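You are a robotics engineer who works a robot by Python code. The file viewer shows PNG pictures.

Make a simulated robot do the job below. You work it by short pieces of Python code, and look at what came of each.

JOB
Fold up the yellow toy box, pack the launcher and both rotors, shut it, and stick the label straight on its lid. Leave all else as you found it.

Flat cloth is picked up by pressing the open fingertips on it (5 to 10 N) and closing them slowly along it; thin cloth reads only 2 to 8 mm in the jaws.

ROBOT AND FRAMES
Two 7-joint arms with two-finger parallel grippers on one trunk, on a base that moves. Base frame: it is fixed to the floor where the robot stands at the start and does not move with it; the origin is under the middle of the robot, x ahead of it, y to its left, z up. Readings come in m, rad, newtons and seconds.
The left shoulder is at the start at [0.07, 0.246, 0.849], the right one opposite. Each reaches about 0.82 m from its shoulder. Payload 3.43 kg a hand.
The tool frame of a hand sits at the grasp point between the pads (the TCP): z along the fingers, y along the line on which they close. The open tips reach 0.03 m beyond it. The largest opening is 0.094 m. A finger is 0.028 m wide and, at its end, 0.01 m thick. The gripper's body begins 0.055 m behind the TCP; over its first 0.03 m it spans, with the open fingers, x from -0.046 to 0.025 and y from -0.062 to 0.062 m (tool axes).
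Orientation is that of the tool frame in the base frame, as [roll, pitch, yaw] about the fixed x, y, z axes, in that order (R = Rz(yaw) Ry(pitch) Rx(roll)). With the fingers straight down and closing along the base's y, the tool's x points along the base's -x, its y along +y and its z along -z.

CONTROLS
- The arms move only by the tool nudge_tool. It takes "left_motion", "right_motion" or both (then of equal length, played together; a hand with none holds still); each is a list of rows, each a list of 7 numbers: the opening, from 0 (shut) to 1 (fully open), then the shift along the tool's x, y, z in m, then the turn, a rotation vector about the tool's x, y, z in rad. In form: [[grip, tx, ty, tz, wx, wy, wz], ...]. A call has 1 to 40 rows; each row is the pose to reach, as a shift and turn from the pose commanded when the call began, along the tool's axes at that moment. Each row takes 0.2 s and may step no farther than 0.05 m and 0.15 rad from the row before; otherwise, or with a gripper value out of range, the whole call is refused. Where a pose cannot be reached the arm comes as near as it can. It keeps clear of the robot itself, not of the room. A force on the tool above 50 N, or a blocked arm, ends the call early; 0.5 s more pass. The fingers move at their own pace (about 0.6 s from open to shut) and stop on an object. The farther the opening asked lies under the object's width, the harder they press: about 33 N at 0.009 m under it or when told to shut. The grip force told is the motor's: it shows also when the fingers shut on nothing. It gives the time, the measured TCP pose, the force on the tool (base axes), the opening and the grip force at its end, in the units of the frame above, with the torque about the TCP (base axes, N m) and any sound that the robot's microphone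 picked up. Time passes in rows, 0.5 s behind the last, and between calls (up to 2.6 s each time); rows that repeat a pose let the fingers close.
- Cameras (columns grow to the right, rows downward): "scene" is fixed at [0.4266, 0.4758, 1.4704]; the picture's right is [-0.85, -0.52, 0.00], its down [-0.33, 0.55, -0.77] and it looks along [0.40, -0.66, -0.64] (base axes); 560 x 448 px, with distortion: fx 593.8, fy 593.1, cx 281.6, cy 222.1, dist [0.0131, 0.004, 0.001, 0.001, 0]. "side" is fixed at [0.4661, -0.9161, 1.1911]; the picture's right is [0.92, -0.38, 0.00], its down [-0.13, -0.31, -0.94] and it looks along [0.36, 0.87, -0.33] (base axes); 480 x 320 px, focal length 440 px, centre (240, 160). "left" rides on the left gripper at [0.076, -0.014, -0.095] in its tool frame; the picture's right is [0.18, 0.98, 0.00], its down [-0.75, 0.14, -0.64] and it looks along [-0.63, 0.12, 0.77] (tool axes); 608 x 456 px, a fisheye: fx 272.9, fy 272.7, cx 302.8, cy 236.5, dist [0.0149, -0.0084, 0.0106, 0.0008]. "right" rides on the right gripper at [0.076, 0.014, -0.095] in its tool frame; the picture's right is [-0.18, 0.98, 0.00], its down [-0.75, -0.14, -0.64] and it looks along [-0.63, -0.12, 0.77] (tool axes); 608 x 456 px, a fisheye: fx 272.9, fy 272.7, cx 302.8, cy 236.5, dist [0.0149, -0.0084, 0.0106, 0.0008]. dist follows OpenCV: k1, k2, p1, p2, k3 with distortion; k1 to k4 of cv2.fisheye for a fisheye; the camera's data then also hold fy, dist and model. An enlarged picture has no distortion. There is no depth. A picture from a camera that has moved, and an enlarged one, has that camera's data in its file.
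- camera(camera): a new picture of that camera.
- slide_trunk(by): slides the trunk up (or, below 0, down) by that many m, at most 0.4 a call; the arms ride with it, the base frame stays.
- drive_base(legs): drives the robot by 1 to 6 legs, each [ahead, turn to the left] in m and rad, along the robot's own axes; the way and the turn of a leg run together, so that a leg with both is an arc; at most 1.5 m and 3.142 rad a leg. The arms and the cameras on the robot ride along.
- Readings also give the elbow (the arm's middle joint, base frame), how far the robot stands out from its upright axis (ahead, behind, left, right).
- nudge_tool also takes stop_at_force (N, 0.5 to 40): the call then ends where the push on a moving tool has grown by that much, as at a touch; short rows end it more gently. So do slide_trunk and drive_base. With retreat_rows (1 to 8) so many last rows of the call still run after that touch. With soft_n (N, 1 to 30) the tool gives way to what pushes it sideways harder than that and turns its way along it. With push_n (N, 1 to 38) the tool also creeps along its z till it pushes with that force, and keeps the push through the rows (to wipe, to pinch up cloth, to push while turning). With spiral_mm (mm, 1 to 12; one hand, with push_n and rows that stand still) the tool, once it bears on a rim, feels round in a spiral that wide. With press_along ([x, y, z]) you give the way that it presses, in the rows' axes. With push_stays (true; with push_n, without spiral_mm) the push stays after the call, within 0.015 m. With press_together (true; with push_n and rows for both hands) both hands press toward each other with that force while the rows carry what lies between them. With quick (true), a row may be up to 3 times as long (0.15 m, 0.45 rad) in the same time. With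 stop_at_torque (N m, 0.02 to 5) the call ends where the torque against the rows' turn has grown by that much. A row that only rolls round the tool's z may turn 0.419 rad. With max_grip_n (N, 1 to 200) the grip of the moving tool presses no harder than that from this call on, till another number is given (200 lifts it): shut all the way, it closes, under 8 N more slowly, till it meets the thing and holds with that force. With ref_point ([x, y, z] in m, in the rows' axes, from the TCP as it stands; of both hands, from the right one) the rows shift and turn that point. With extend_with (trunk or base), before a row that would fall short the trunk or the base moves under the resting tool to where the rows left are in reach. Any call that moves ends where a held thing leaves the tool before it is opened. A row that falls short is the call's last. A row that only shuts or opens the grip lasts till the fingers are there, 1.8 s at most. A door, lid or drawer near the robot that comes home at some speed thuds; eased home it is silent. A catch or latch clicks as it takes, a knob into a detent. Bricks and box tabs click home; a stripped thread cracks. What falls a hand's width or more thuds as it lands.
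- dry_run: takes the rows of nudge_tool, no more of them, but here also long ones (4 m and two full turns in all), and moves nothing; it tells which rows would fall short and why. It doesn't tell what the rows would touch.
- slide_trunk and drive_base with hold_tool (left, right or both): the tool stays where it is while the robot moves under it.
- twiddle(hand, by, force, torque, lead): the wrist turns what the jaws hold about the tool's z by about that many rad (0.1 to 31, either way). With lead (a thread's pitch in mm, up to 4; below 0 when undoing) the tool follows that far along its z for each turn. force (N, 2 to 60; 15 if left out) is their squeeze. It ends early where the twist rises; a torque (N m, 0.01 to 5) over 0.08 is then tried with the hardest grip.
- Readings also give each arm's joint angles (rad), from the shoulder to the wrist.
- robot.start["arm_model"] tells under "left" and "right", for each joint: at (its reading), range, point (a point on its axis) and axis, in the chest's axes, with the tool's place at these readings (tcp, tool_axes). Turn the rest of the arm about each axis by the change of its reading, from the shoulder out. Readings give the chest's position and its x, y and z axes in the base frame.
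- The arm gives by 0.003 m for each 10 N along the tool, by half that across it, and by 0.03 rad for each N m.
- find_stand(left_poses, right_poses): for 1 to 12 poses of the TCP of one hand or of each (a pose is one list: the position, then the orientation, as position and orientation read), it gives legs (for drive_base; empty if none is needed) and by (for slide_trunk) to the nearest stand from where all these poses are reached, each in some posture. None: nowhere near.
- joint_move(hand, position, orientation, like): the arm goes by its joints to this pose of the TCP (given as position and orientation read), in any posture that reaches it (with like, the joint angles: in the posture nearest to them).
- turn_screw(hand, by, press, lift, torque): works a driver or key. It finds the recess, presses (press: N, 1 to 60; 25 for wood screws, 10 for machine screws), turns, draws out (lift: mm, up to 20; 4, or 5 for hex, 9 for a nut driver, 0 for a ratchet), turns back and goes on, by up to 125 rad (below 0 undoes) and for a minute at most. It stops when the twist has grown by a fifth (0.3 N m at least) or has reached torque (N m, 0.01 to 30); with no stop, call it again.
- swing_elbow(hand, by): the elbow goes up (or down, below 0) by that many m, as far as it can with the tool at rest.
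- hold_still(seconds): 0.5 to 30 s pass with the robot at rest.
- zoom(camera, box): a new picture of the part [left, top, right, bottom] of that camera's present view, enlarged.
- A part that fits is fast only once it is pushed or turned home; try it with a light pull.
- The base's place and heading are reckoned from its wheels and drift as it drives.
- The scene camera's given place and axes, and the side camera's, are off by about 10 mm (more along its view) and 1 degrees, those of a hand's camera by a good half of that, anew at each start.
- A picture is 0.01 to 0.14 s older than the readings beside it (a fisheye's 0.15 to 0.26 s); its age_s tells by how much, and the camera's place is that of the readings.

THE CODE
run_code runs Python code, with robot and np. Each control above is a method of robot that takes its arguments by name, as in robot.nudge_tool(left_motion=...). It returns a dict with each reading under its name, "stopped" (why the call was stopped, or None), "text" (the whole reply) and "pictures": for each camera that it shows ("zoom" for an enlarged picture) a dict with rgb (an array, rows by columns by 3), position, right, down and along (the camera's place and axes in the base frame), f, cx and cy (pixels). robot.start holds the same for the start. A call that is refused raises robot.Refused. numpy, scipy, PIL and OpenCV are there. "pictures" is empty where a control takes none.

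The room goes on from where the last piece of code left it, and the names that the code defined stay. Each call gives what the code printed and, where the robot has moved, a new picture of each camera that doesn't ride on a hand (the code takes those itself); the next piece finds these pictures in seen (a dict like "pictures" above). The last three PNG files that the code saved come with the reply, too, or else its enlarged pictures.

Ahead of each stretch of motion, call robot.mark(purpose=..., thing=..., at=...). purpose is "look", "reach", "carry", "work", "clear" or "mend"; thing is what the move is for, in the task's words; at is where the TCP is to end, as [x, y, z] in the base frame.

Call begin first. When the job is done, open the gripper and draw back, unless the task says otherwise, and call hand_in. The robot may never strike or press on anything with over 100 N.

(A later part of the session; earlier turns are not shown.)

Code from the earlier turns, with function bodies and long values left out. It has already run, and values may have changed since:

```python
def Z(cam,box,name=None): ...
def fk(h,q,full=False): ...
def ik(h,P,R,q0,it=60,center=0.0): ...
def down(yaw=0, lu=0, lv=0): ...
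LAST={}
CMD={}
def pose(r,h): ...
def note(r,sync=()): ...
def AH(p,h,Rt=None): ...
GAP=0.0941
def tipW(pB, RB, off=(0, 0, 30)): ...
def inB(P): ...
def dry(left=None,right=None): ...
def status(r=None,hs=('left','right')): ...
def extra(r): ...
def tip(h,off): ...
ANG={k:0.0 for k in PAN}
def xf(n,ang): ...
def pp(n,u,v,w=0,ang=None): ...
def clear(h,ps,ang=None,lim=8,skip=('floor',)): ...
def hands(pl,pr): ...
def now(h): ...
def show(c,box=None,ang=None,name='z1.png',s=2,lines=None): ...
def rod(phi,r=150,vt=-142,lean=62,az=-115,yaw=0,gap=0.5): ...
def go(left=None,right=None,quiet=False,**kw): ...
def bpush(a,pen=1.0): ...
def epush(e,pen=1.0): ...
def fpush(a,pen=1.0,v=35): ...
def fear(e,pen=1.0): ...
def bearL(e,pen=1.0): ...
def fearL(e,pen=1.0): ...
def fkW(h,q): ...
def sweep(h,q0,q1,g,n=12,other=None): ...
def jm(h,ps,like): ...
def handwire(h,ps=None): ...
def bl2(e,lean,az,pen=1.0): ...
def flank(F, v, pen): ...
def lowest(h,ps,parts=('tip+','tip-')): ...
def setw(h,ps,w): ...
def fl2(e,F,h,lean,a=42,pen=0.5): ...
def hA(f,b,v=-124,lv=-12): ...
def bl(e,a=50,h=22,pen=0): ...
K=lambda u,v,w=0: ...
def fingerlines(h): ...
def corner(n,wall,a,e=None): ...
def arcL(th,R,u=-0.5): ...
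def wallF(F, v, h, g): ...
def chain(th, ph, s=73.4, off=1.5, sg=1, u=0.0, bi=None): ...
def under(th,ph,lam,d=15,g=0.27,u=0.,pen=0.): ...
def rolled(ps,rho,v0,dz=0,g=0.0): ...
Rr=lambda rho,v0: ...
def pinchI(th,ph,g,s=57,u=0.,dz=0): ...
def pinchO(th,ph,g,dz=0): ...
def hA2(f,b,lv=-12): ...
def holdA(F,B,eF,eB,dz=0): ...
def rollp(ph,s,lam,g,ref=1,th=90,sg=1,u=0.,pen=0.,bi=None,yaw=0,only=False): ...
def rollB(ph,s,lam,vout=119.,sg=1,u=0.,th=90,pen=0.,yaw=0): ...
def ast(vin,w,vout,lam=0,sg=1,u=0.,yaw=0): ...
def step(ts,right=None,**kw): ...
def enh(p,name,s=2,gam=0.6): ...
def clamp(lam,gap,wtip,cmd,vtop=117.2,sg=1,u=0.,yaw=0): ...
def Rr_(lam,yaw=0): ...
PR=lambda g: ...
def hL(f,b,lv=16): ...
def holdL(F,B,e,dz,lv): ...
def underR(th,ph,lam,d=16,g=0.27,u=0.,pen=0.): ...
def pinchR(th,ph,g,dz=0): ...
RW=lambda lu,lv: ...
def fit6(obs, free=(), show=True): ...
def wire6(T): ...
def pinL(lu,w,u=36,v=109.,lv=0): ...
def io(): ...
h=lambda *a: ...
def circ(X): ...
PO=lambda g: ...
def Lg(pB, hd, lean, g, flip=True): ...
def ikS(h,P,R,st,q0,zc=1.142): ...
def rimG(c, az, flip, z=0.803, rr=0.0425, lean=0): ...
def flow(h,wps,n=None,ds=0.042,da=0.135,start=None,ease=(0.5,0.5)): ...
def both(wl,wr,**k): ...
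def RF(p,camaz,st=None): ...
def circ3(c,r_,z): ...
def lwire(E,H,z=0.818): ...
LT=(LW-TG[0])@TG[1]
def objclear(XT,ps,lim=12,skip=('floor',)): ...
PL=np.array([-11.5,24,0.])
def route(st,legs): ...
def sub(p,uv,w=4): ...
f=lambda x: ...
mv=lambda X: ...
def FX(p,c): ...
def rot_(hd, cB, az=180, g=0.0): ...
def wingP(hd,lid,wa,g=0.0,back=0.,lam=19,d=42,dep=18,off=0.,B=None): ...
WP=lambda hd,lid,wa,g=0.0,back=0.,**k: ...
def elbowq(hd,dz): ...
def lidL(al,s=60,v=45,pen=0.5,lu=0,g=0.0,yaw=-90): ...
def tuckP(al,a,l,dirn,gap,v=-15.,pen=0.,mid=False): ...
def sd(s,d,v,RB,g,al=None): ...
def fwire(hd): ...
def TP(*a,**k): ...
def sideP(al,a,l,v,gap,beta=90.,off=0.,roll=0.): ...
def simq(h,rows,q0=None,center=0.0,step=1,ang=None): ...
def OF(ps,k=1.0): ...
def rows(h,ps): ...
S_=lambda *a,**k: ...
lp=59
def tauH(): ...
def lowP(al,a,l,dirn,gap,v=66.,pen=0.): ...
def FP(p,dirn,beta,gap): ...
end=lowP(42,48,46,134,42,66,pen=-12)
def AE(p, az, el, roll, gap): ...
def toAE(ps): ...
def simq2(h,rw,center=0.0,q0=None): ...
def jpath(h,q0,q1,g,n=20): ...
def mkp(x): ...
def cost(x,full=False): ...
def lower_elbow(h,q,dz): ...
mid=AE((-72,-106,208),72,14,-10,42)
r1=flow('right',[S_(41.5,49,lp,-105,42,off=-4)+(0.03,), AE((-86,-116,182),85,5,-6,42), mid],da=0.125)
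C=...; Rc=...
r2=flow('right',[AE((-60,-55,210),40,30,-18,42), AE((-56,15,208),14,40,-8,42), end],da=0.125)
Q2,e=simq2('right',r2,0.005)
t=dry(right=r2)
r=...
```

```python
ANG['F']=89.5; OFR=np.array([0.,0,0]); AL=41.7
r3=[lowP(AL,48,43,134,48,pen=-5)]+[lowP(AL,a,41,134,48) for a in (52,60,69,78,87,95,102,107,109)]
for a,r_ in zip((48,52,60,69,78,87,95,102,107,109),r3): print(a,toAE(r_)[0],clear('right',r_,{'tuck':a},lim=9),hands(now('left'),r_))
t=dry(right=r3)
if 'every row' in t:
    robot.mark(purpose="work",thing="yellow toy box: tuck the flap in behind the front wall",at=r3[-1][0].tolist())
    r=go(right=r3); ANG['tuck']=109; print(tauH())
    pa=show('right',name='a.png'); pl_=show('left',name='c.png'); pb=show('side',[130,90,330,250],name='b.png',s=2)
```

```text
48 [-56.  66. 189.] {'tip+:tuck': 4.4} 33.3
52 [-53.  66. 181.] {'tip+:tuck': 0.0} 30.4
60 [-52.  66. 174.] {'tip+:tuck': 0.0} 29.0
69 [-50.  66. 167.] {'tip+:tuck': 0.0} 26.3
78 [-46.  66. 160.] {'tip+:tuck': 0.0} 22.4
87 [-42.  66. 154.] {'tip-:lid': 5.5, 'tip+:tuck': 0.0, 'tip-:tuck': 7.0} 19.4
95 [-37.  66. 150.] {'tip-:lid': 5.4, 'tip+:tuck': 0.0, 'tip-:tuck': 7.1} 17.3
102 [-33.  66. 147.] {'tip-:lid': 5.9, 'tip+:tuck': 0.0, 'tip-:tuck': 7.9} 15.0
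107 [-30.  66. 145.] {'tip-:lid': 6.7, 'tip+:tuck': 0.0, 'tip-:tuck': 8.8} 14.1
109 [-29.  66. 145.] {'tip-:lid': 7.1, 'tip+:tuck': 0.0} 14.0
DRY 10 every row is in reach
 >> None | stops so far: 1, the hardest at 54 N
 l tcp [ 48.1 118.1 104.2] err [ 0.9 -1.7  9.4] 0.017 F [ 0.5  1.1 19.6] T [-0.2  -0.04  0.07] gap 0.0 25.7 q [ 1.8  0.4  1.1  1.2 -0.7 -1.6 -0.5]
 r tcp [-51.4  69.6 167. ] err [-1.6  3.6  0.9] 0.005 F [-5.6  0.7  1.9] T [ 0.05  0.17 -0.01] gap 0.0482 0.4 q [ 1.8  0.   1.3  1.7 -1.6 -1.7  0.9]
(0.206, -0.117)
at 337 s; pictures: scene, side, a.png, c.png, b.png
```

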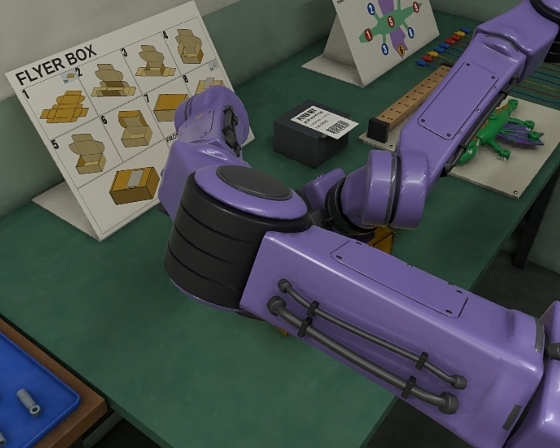

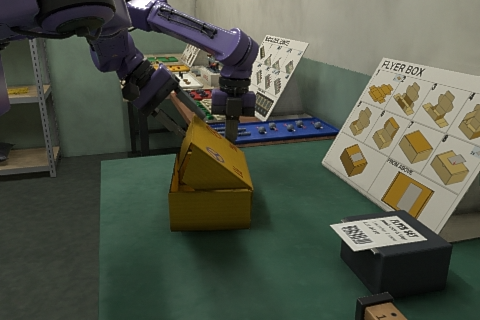

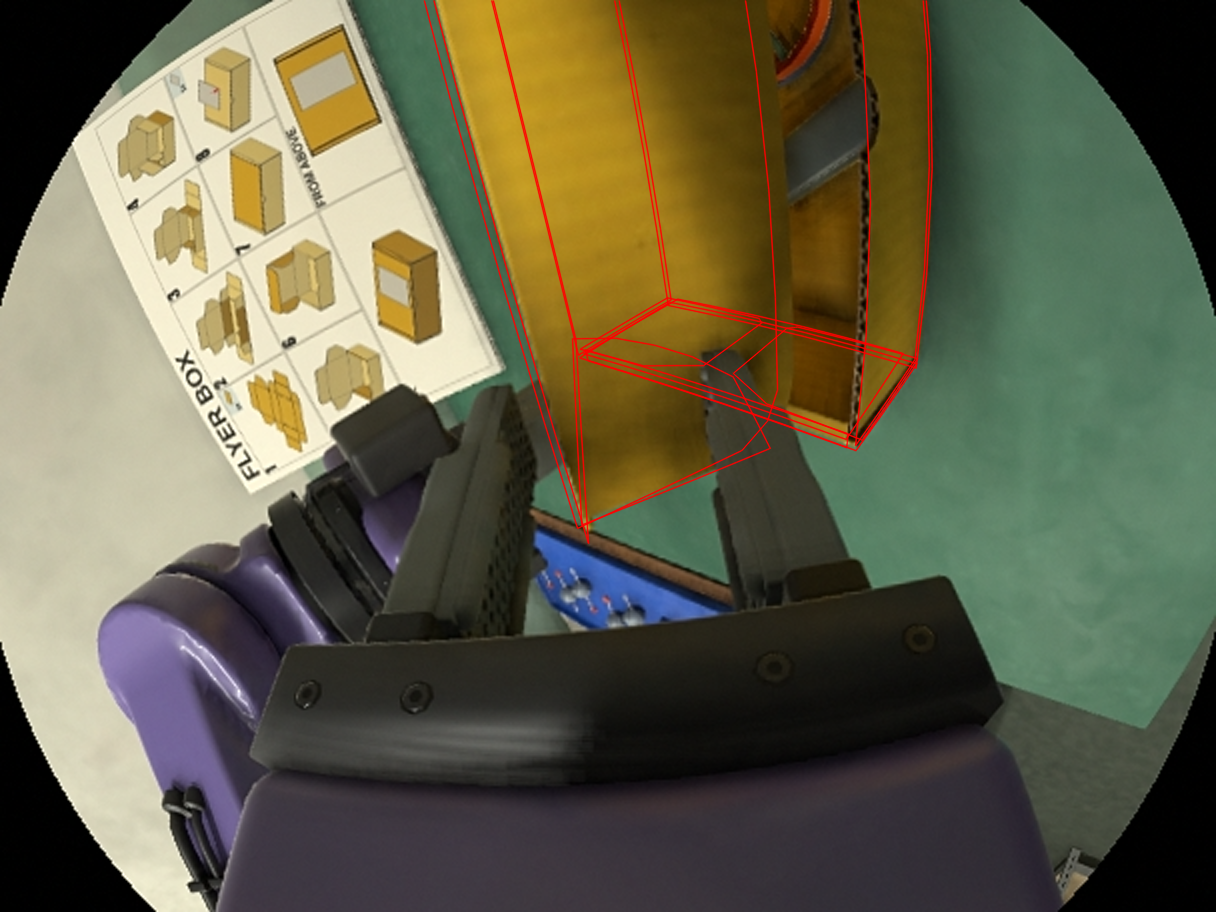

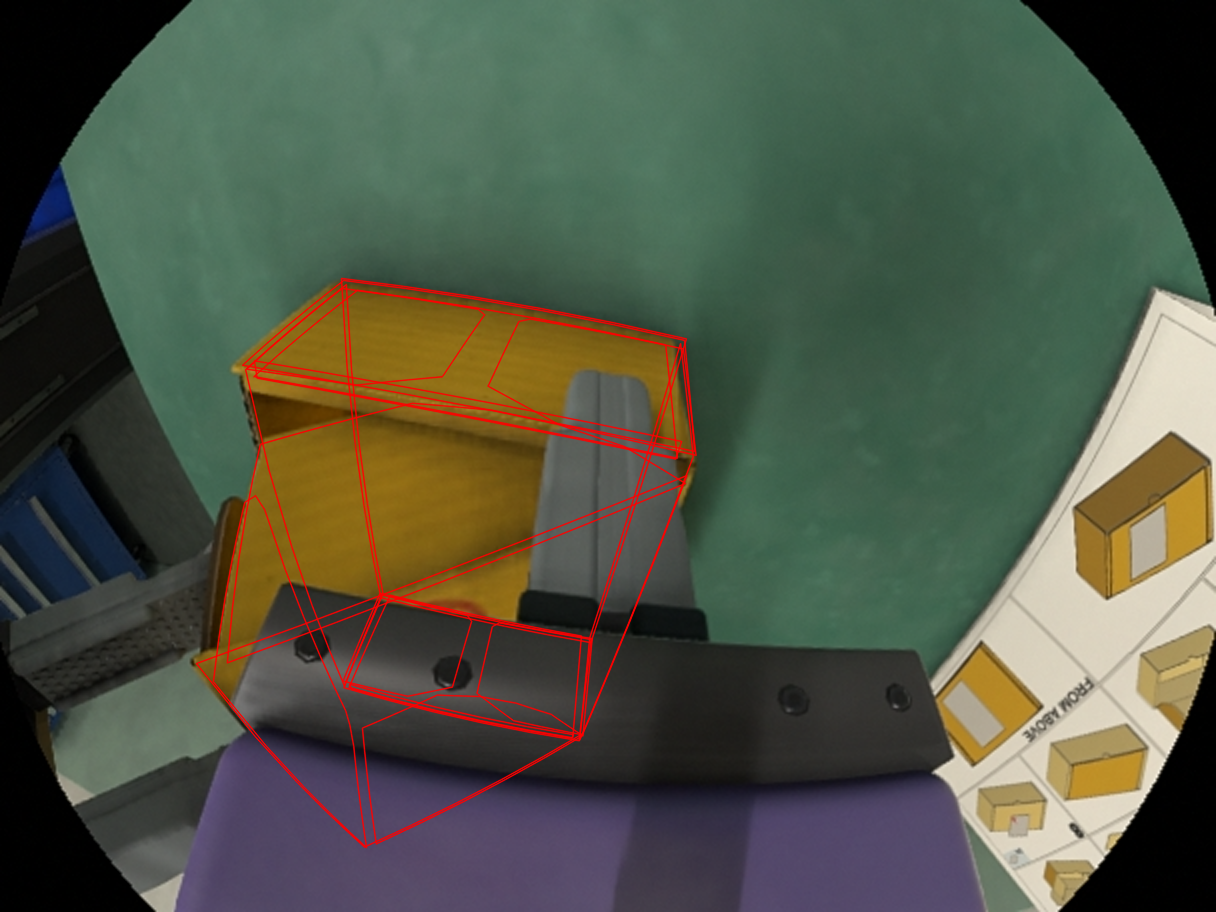

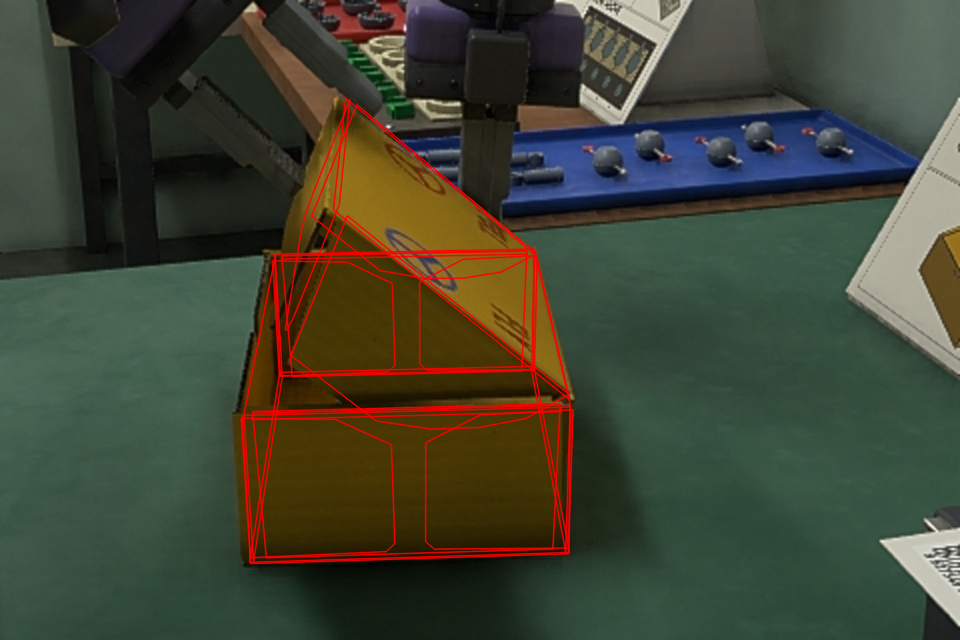

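```python
seq=[(40.5,110.5,135),(37.5,112,136),(34,112,138),(30.5,112,141),(27,111,143),(24,110,145),(22,109,146)]
r4=[lowP(al,a,42,dn,48) for al,a,dn in seq]
for (al,a,dn),r_ in zip(seq,r4): print(al,toAE(r_)[0],clear('right',r_,{'tuck':a,'lid':180-ANG['B']-al},lim=9),hands(now('left'),r_),'E',pp('tuck',357,0,-3,{'tuck':a-4.5,'lid':180-ANG['B']-al}).round(1))
t=dry(right=r4)
if 'every row' in t:
    r=go(right=r4,stop_at_force=10); ANG['tuck']=105; AL=22; ANG['lid']=180-ANG['B']-AL; print(tauH())
    pa=show('right',name='a.png'); pl_=show('left',name='c.png'); pb=show('side',[130,90,330,250],name='b.png',s=2)
```

```text
40.5 [-30.  66. 141.] {'tip-:lid': 6.5, 'tip+:tuck': 0.0, 'tip-:tuck': 8.7} 13.8 E [-61.6   0.   99.3]
37.5 [-32.  66. 134.] {'tip-:lid': 6.7, 'tip+:tuck': 0.0} 15.0 E [-61.1   0.   91.5]
34 [-35.  66. 127.] {'tip-:lid': 6.5, 'tip+:tuck': 0.0} 19.3 E [-62.    0.   83.1]
30.5 [-38.  66. 121.] {'tip-:lid': 6.5, 'tip+:tuck': 0.0} 25.0 E [-62.3   0.   74.8]
27 [-41.  66. 113.] {'tip-:lid': 6.0, 'tip+:tuck': 0.0} 31.5 E [-63.4   0.   66.7]
24 [-43.  66. 107.] {'tip-:lid': 5.6, 'tip+:tuck': 0.0} 37.5 E [-64.1   0.   59.6]
22 [-44.  66. 103.] {'tip+:F': 7.4, 'tip-:lid': 5.3, 'tip+:tuck': 0.0} 41.6 E [-64.8   0.   55. ]
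DRY 7 every row is in reach
 >> None | stops so far: 1, the hardest at 54 N
 l tcp [ 48.1 118.3 104.2] err [ 1.  -1.5  9.4] 0.016 F [-0.7 -0.  19.9] T [-0.21 -0.04  0.01] gap 0.0 25.9 q [ 1.8  0.4  1.1  1.2 -0.7 -1.6 -0.5]
 r tcp [-69.4  66.9 120.3] err [-0.2  0.9  0.7] 0.007 F [-2.3  1.4  3. ] T [0.04 0.03 0.04] gap 0.048 1.8 q [ 1.8 -0.1  1.1  1.8 -1.8 -1.8  1.2]
(0.082, 0.349)
at 339 s; pictures: scene, side, a.png, c.png, b.png
```

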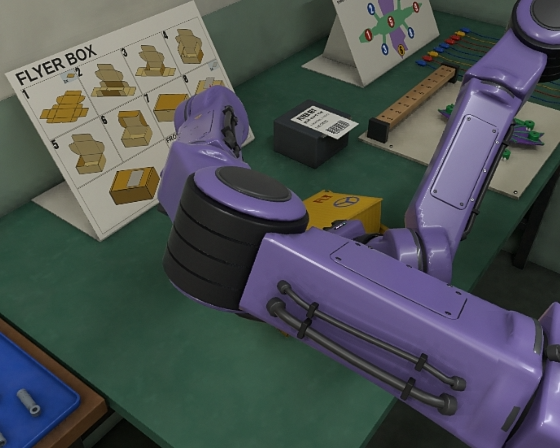

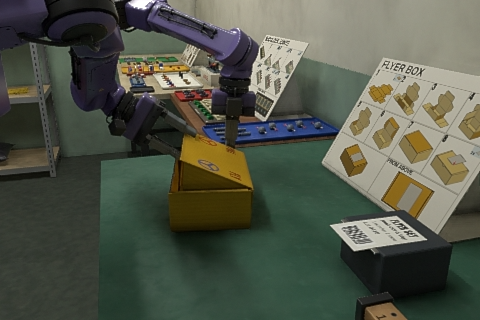

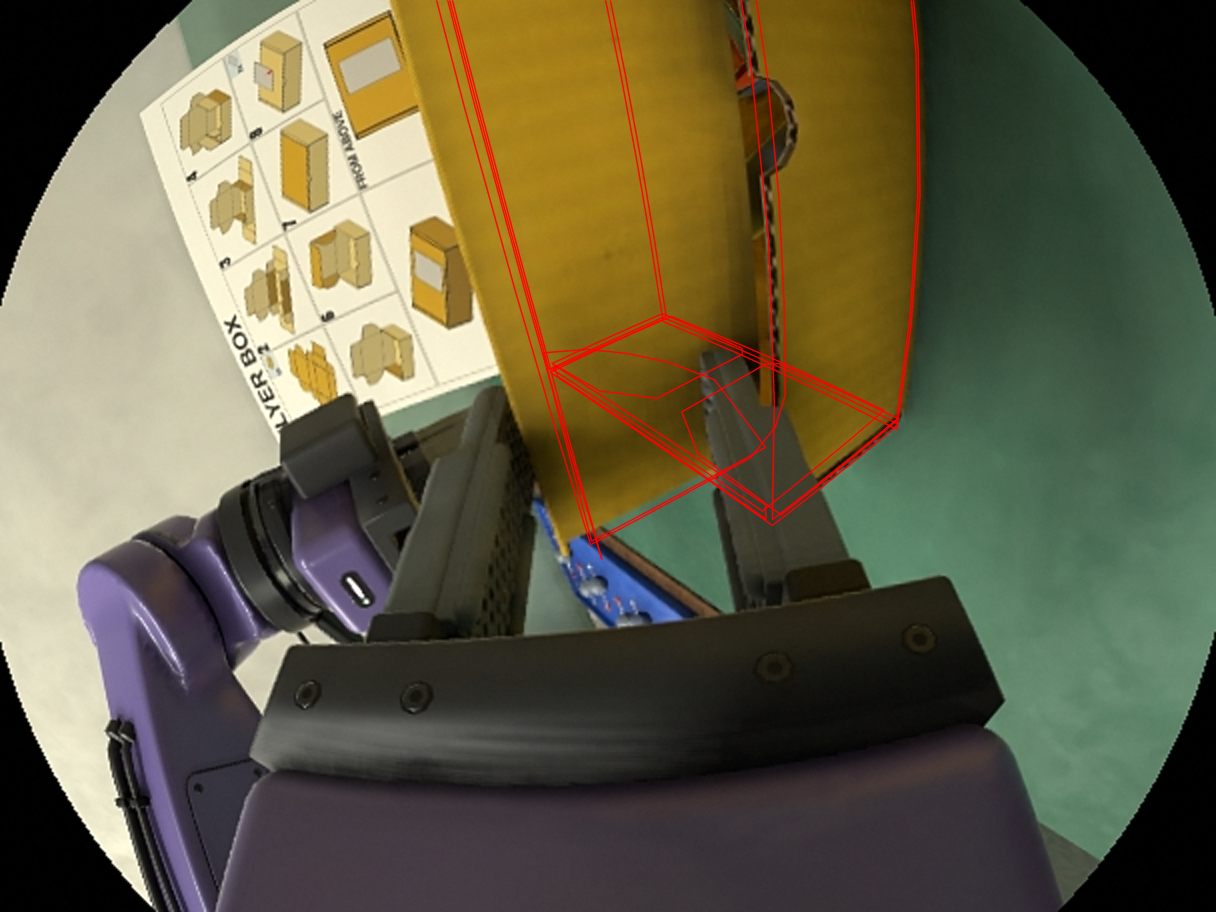

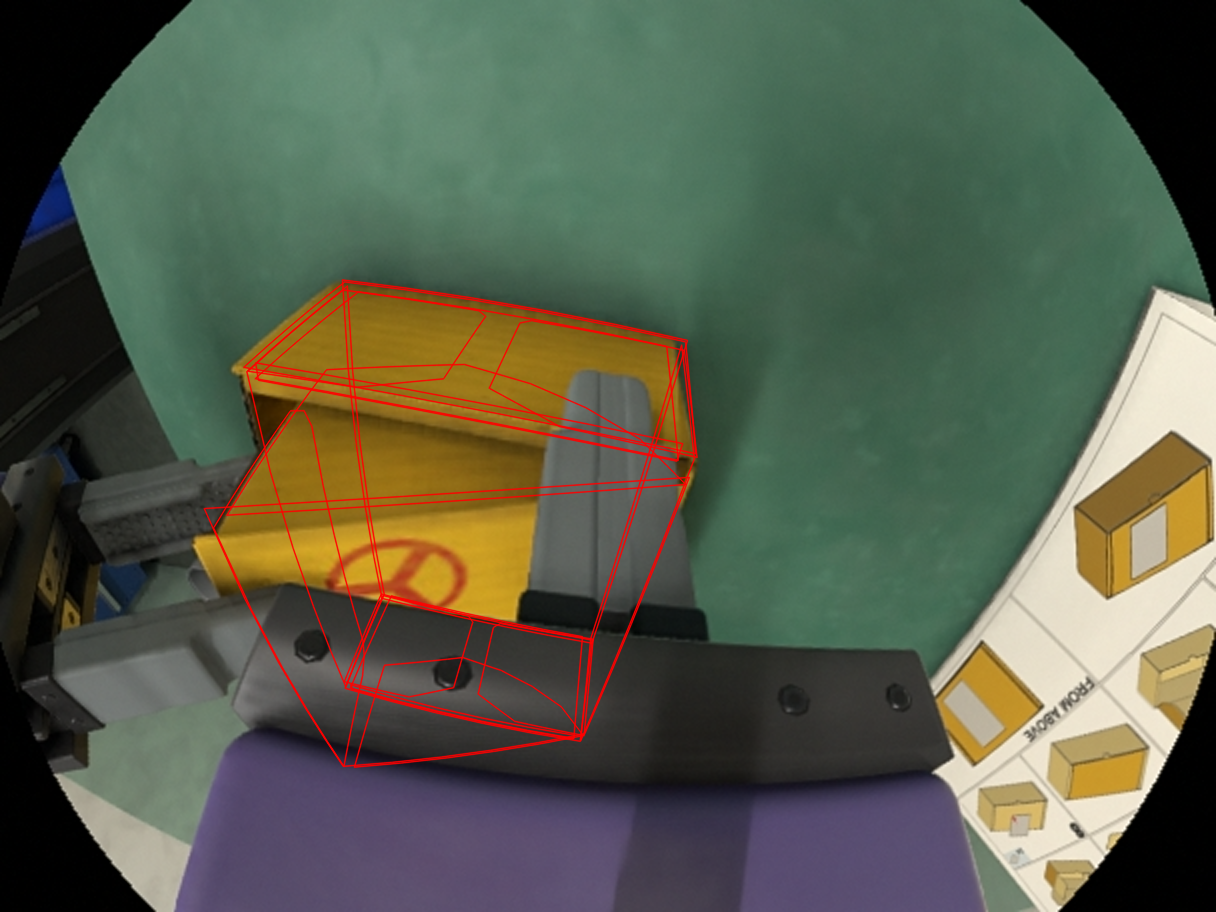

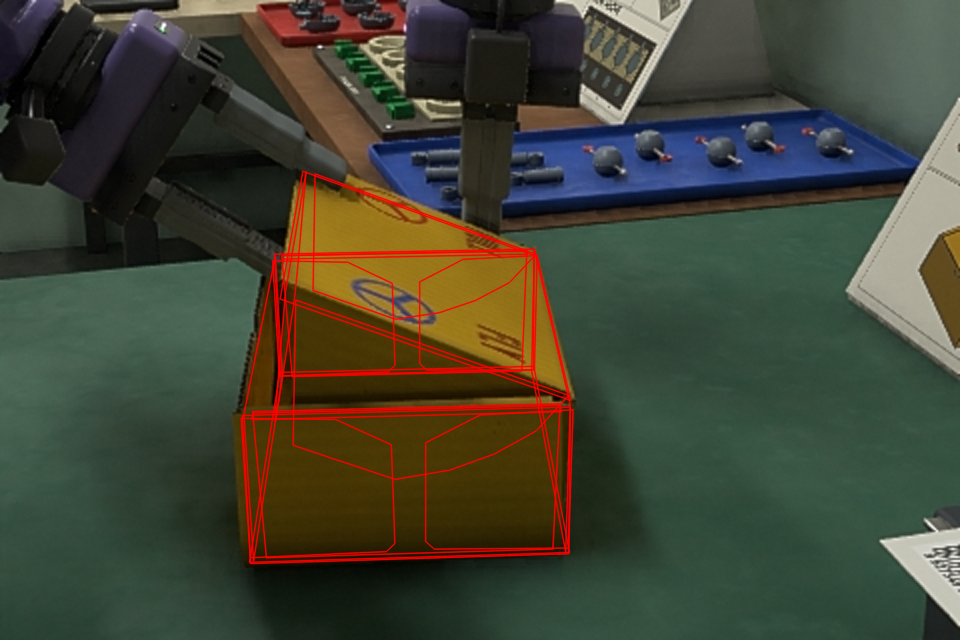

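```python
AL=25.0; ANG['lid']=180-ANG['B']-AL
R_,t_=xf('lid',ANG); loc=(tip('right',(0,-24,30))-t_)@R_-[147.6,0,0]; print('upper tip in lid frame',loc.round(1))
s0=float(loc[0])
def upP(al,s,dirn,gap=48,v=66.,pen=0.):
    an={'lid':180-ANG['B']-al}; c=pp('lid',147.6+s,v,-3+pen,an); RB=down(90,-(dirn-90),0); return (*tipW(c,RB,(0,-gap/2,30)),gap/GAP/1000)
seq=[(24,142),(22.5,135),(20,128),(16.5,123),(12.5,120),(8.5,120),(5,120),(2,120),(0,120),(-1.5,120),(-3,120)]
r5=[upP(al,s0,dn) for al,dn in seq]
for (al,dn),r_ in zip(seq,r5): print(al,toAE(r_)[0],clear('right',r_,{'tuck':88+al*0.6,'lid':180-ANG['B']-al},lim=14),hands(now('left'),r_))
t=dry(right=r5)
if 'every row' in t:
    robot.mark(purpose="work",thing="yellow toy box: shut the lid",at=r5[-3][0].tolist())
    r=go(right=r5,stop_at_force=11); ANG['tuck']=87; AL=0; ANG['lid']=180-ANG['B']-AL; print(tip('right',(0,-24,30)))
    pa=show('right',name='a.png'); pl_=show('left',name='c.png'); pb=show('side',[130,90,330,250],name='b.png',s=2,lines=[])
```

```text
upper tip in lid frame [117.2  67.1  -2.7]
24 [-47.  66. 103.] {'tip+:F': 6.4, 'tip-:lid': 0.0, 'fin-:lid': 5.3, 'tip+:tuck': 0.0, 'tip-:tuck': 6.1, 'fin-:tuck': 6.6} 41.6
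22.5 [-50.  66. 102.] {'tip+:F': 6.0, 'tip-:lid': 0.0, 'fin-:lid': 8.4, 'tip+:tuck': 3.9, 'tip-:tuck': 8.8, 'fin-:tuck': 9.6} 40.8
20 [-54.  66. 100.] {'tip+:F': 8.4, 'tip-:lid': 0.0, 'fin-:lid': 11.7, 'tip+:tuck': 9.1, 'tip-:tuck': 11.8, 'fin-:tuck': 13.0} 41.9
16.5 [-57.  66.  94.] {'tip+:F': 9.1, 'tip-:lid': 0.0, 'tip+:tuck': 12.8} 45.4
12.5 [-60.  66.  88.] {'tip+:F': 6.7, 'tip-:lid': 0.0} 49.6
8.5 [-62.  66.  80.] {'tip+:F': 7.3, 'tip-:lid': 0.0} 53.8
5 [-63.  66.  72.] {'tip+:F': 8.3, 'tip-:lid': 0.0} 54.2
2 [-63.  66.  66.] {'tip+:F': 8.8, 'tip-:lid': 0.0} 54.1
0 [-63.  66.  62.] {'tip+:F': 8.9, 'tip-:lid': 0.0} 54.1
-1.5 [-63.  66.  59.] {'tip+:F': 8.9, 'tip-:lid': 0.0} 54.2
-3 [-63.  66.  56.] {'tip+:F': 8.9, 'tip-:lid': 0.0} 54.3
DRY 11 every row is in reach
 >> stopped in row 10 (right hand): the force on the tool changed by as much as was asked; the commanded pose now lies on the row's line, as far along as the tool got | stops so far: 1, the hardest at 54 N
 l tcp [ 51.3 118.  105.6] err [0. 0. 0.] 0.0 F [-1.  -0.5  5.3] T [-0.07  0.02 -0.04] gap 0.0 26.0 q [ 1.8  0.4  1.1  1.2 -0.7 -1.6 -0.5]
 r tcp [-77.8  68.   96. ] err [0. 0. 0.] 0.0 F [-0.6 -1.5  3.5] T [ 0.  -0.1  0. ] gap 0.0482 1.0 q [ 1.7  0.   1.2  1.7 -1.5 -1.6  0.8]
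[-41.8389  68.0044  82.5214]
at 342 s; pictures: scene, side, a.png, c.png, b.png
```

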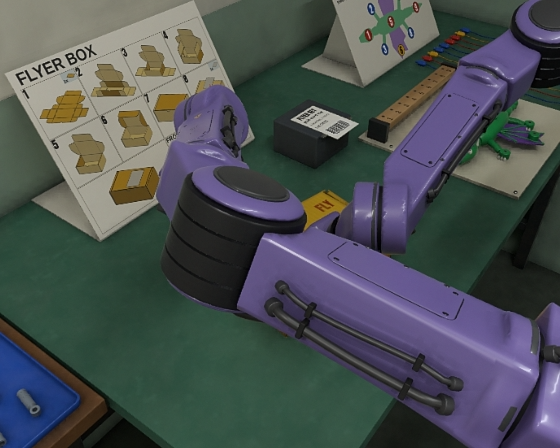

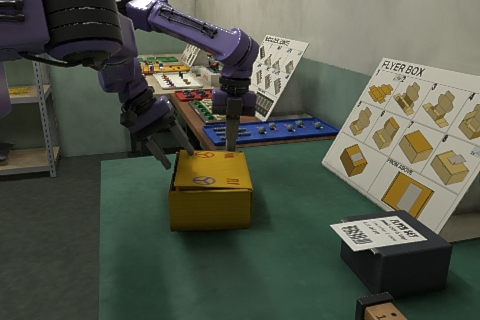

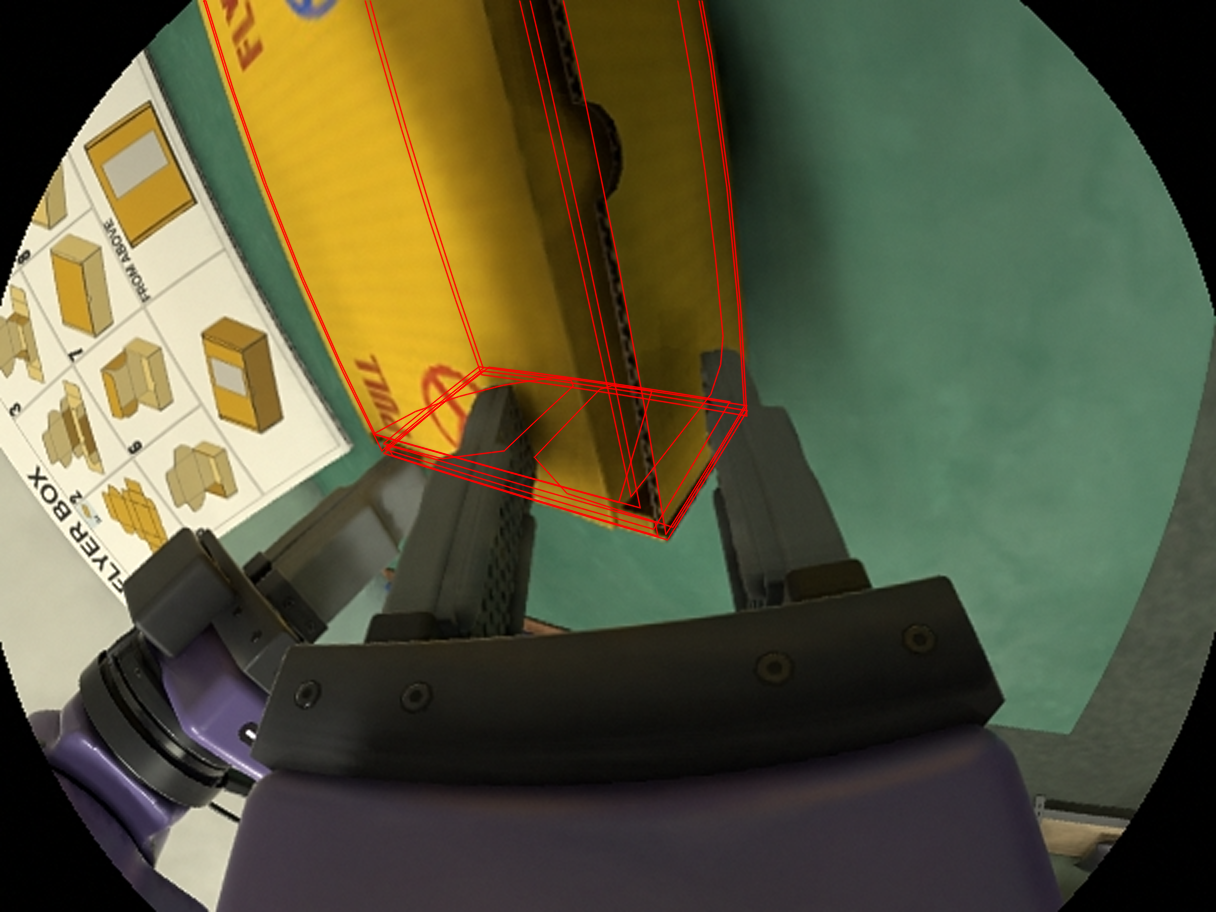

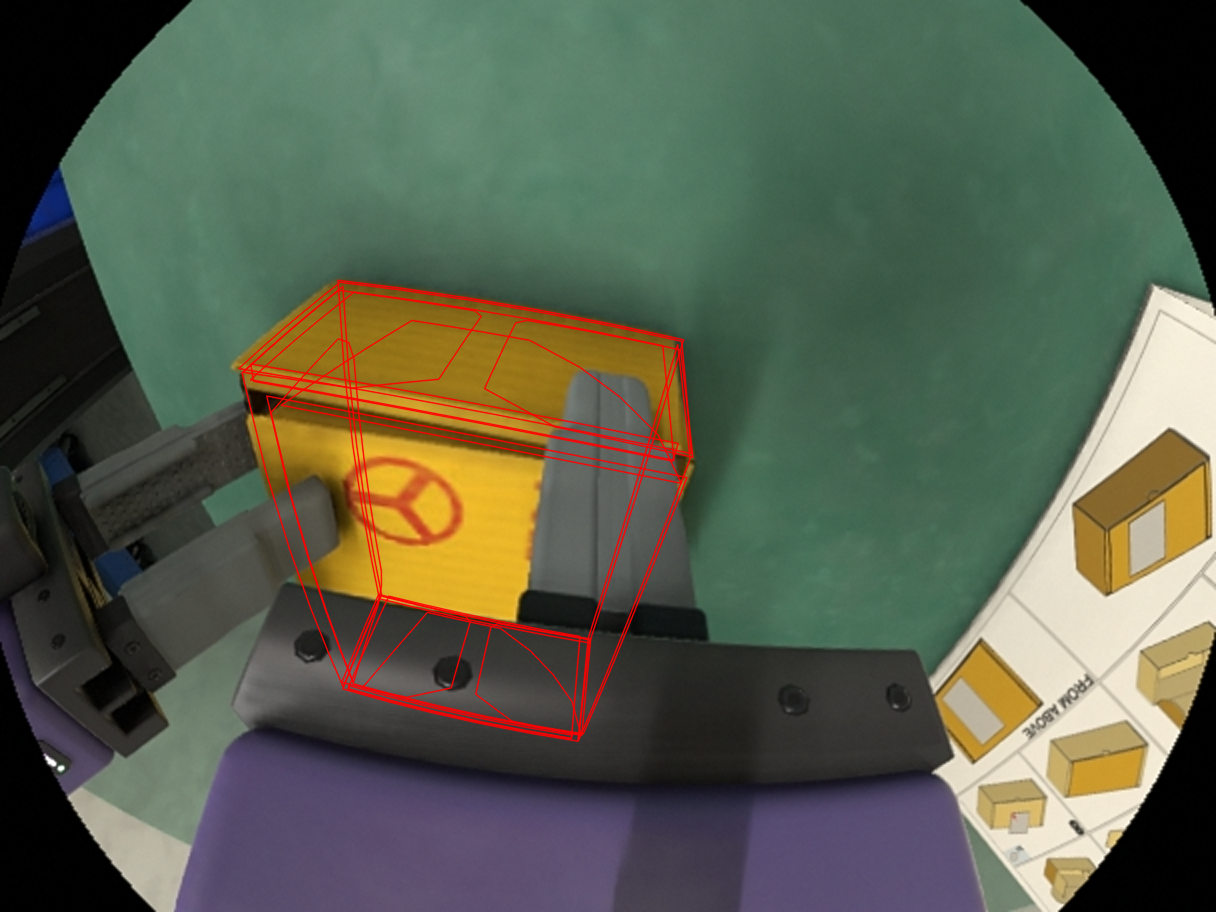

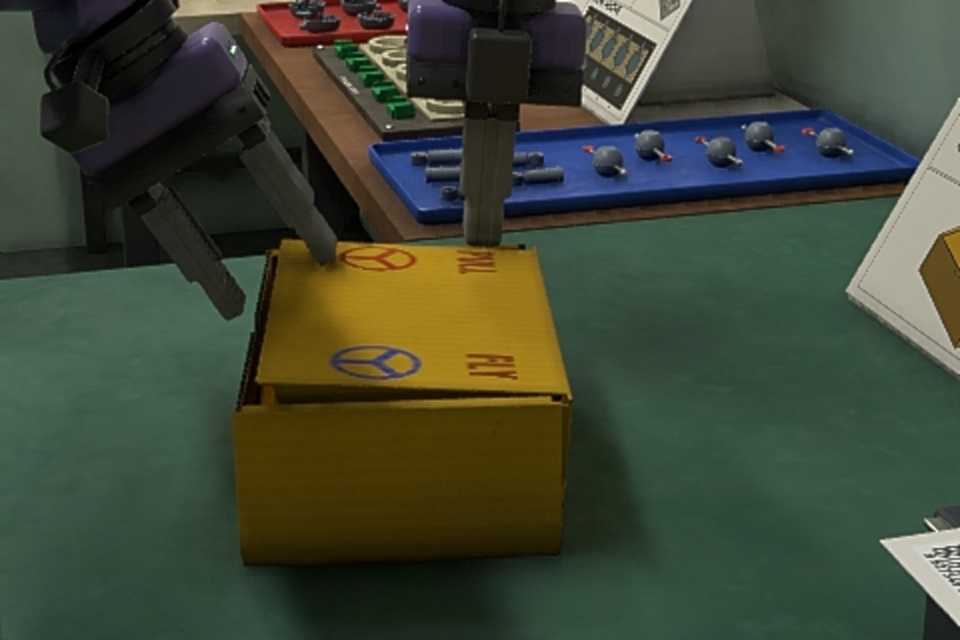

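```python
import linecache
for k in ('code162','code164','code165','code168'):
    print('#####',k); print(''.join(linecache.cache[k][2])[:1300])
try:
    a_=Lg(PL+[0,0,8.5],35,12,0.2); X=inB(a_[0]+LT@a_[1].T); print(X.min(0).round(1),X.max(0).round(1))
except Exception as e: print(e)
pz=Z('right',[230,0,370,290]); enh(pz,'a.png',2,0.5)
pz2=Z('left',[100,150,220,270]); enh(pz2,'b.png',1.5,0.6)
pz3=Z('side',[160,140,260,240]); enh(pz3,'c.png',2,0.6)
```

```text
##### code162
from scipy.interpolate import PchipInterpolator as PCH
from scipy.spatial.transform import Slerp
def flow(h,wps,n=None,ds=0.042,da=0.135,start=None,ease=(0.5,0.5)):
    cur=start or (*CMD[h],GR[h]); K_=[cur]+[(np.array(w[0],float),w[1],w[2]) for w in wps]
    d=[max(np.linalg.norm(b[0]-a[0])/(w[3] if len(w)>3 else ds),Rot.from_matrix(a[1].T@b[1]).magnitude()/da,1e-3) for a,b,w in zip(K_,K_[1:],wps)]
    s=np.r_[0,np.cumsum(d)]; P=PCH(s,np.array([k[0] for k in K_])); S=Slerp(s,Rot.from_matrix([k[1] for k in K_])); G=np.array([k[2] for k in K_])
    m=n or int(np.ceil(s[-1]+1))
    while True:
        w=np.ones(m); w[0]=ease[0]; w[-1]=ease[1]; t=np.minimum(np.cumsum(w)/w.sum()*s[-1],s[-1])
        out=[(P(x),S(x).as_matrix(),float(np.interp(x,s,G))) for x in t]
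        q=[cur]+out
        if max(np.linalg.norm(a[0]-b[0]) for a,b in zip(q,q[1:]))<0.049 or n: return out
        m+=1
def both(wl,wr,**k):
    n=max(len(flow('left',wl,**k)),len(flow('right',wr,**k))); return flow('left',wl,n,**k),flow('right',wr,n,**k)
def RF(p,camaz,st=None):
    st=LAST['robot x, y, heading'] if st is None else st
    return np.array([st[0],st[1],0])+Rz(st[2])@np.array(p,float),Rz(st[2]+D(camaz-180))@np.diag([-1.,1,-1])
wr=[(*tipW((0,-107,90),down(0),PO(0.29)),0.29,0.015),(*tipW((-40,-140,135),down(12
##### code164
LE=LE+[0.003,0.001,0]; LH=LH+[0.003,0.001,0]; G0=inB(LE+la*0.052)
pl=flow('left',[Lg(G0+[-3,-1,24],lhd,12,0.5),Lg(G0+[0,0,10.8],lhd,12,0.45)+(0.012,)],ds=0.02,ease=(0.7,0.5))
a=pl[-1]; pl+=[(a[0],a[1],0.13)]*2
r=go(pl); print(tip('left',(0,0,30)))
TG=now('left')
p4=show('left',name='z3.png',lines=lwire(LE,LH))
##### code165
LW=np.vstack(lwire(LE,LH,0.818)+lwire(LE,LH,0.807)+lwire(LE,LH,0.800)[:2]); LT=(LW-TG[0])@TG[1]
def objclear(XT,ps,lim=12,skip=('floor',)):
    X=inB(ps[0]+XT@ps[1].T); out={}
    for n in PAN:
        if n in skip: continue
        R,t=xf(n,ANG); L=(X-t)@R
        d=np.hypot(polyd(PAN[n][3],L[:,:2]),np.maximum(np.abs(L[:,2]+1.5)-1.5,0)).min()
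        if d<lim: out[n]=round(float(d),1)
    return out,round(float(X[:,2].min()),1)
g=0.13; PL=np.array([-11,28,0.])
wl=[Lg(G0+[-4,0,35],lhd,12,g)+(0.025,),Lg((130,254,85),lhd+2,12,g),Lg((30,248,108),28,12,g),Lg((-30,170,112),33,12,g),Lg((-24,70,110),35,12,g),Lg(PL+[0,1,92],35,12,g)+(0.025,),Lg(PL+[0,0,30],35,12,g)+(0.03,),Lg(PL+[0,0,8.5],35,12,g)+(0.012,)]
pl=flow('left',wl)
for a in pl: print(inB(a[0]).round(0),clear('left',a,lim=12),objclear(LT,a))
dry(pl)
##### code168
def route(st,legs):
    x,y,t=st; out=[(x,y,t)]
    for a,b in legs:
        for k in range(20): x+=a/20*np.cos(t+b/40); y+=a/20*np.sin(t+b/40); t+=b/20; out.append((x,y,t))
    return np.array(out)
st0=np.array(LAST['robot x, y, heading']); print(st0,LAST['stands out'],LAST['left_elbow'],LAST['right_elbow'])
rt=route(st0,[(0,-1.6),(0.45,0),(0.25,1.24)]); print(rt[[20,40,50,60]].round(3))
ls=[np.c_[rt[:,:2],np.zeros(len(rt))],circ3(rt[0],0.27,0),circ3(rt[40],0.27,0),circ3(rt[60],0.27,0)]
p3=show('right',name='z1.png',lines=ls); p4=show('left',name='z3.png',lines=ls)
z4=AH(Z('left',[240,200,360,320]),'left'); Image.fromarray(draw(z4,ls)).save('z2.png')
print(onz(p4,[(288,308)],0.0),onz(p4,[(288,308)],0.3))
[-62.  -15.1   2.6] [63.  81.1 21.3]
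at 342 s; pictures: a.png, b.png, c.png
```

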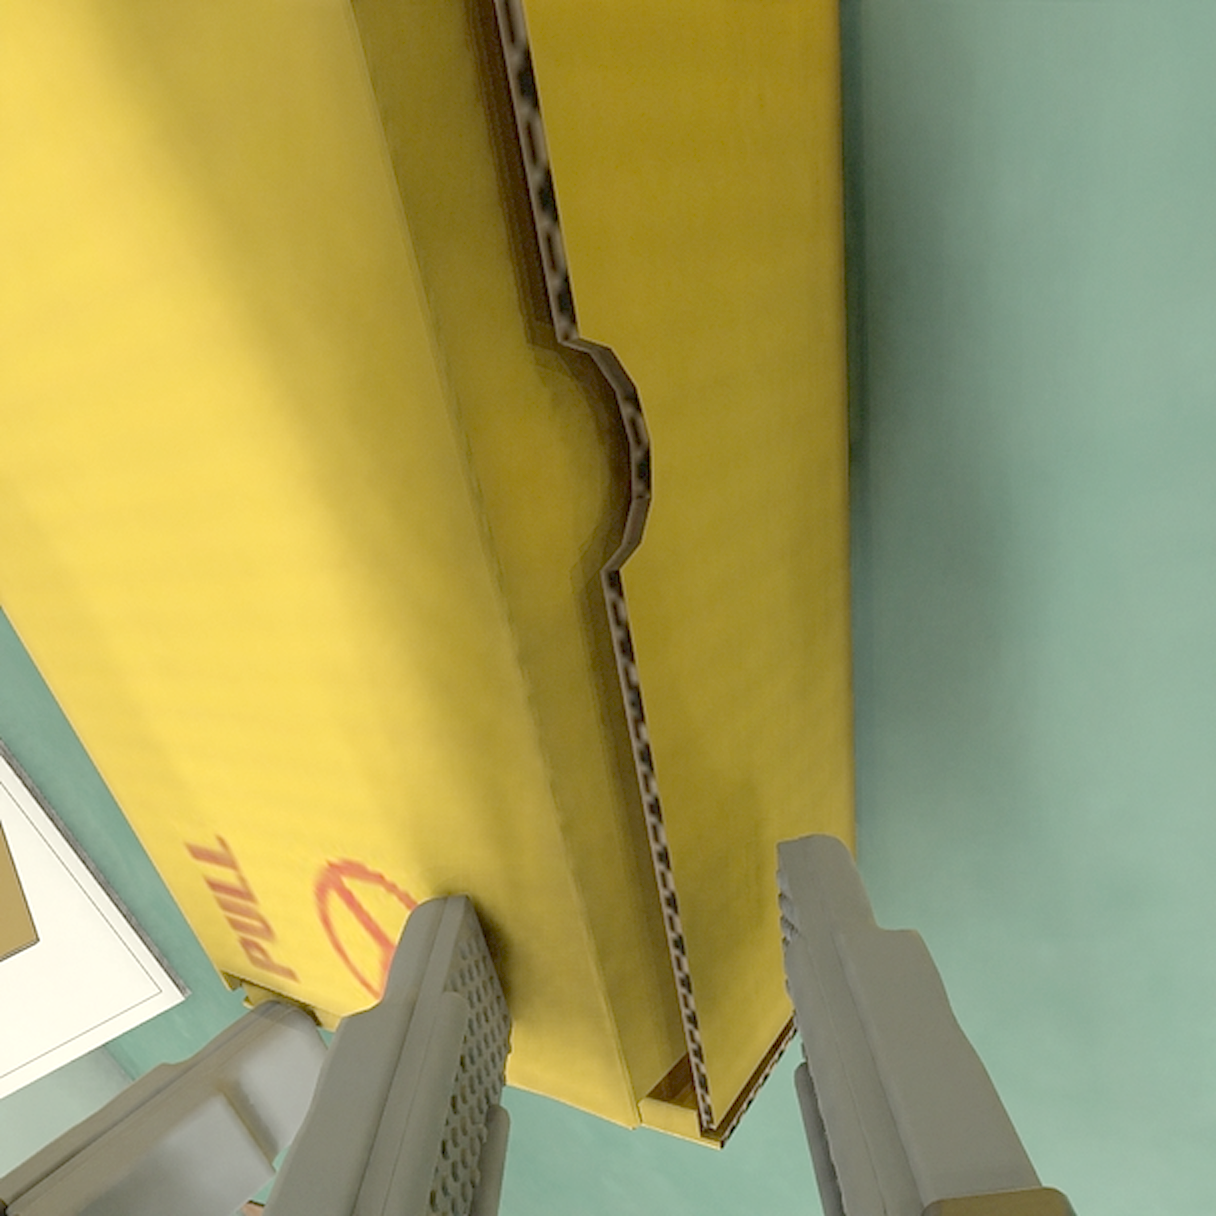

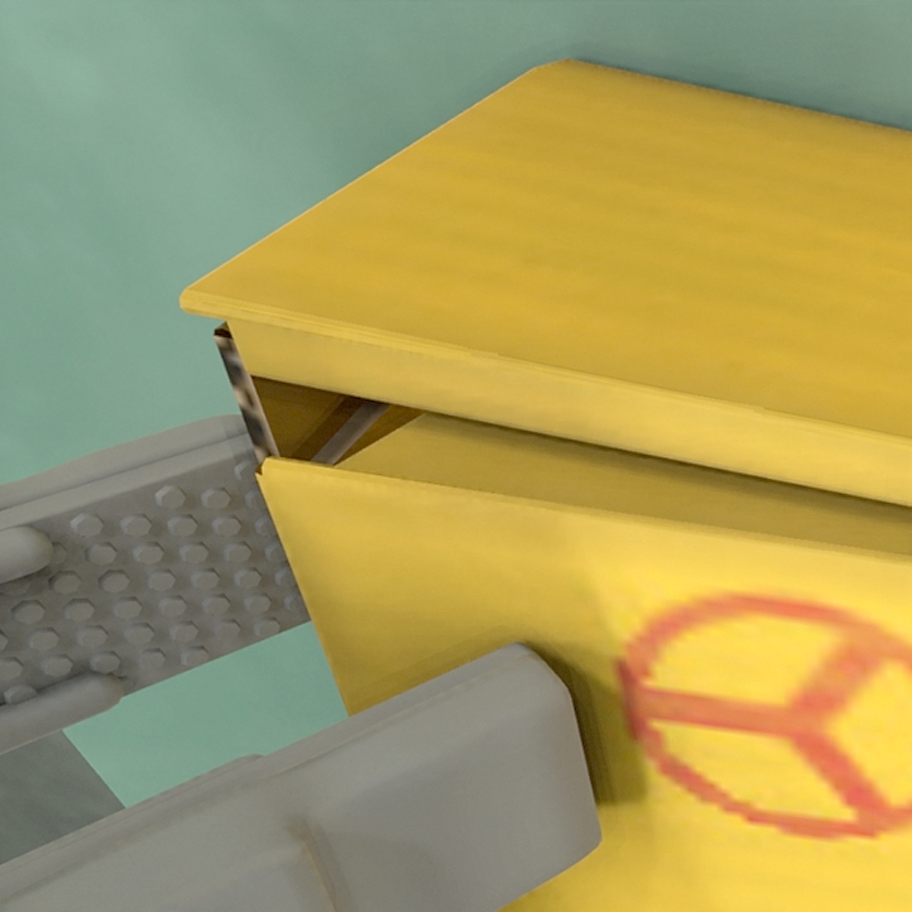

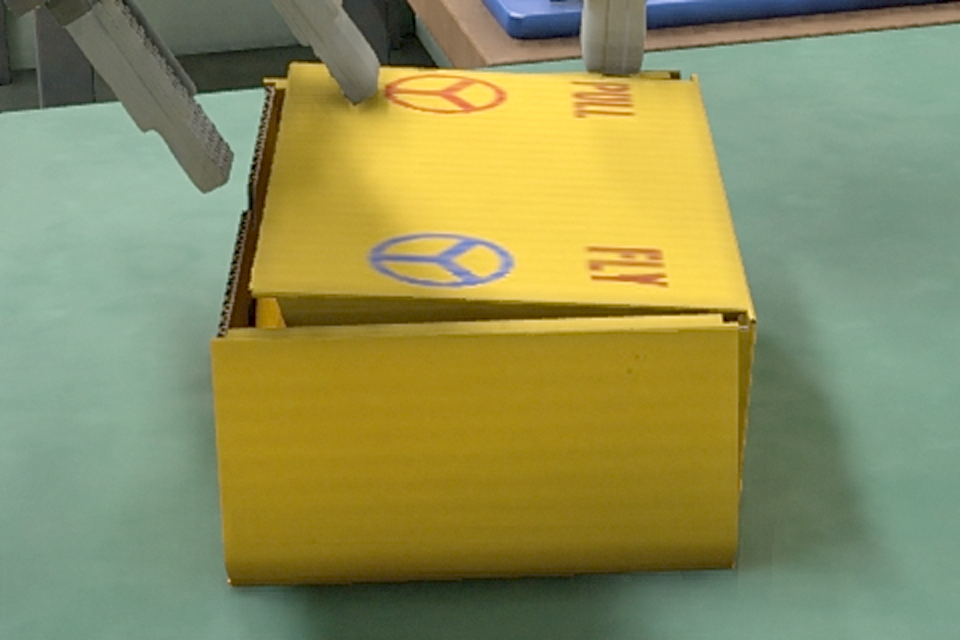

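```python
pz2=Z('left',[115,185,155,225]); enh(pz2,'b.png',2,0.45); pz2a=AH(pz2,'left')
pz3=Z('side',[165,175,195,205]); enh(pz3,'c.png',2,0.5); pz3a=FX(pz3,'side')
pz=Z('right',[295,235,345,285]); enh(pz,'a.png',2,0.45); pza=AH(pz,'right')
print(inB(pz2a['position']).round(0),inB(pz3a['position']).round(0),inB(pza['position']).round(0))
```

```text
[ 40. 202. 198.] [   2. -830.  393.] [-137.  -15.  171.]
at 342 s; pictures: b.png, c.png, a.png
```

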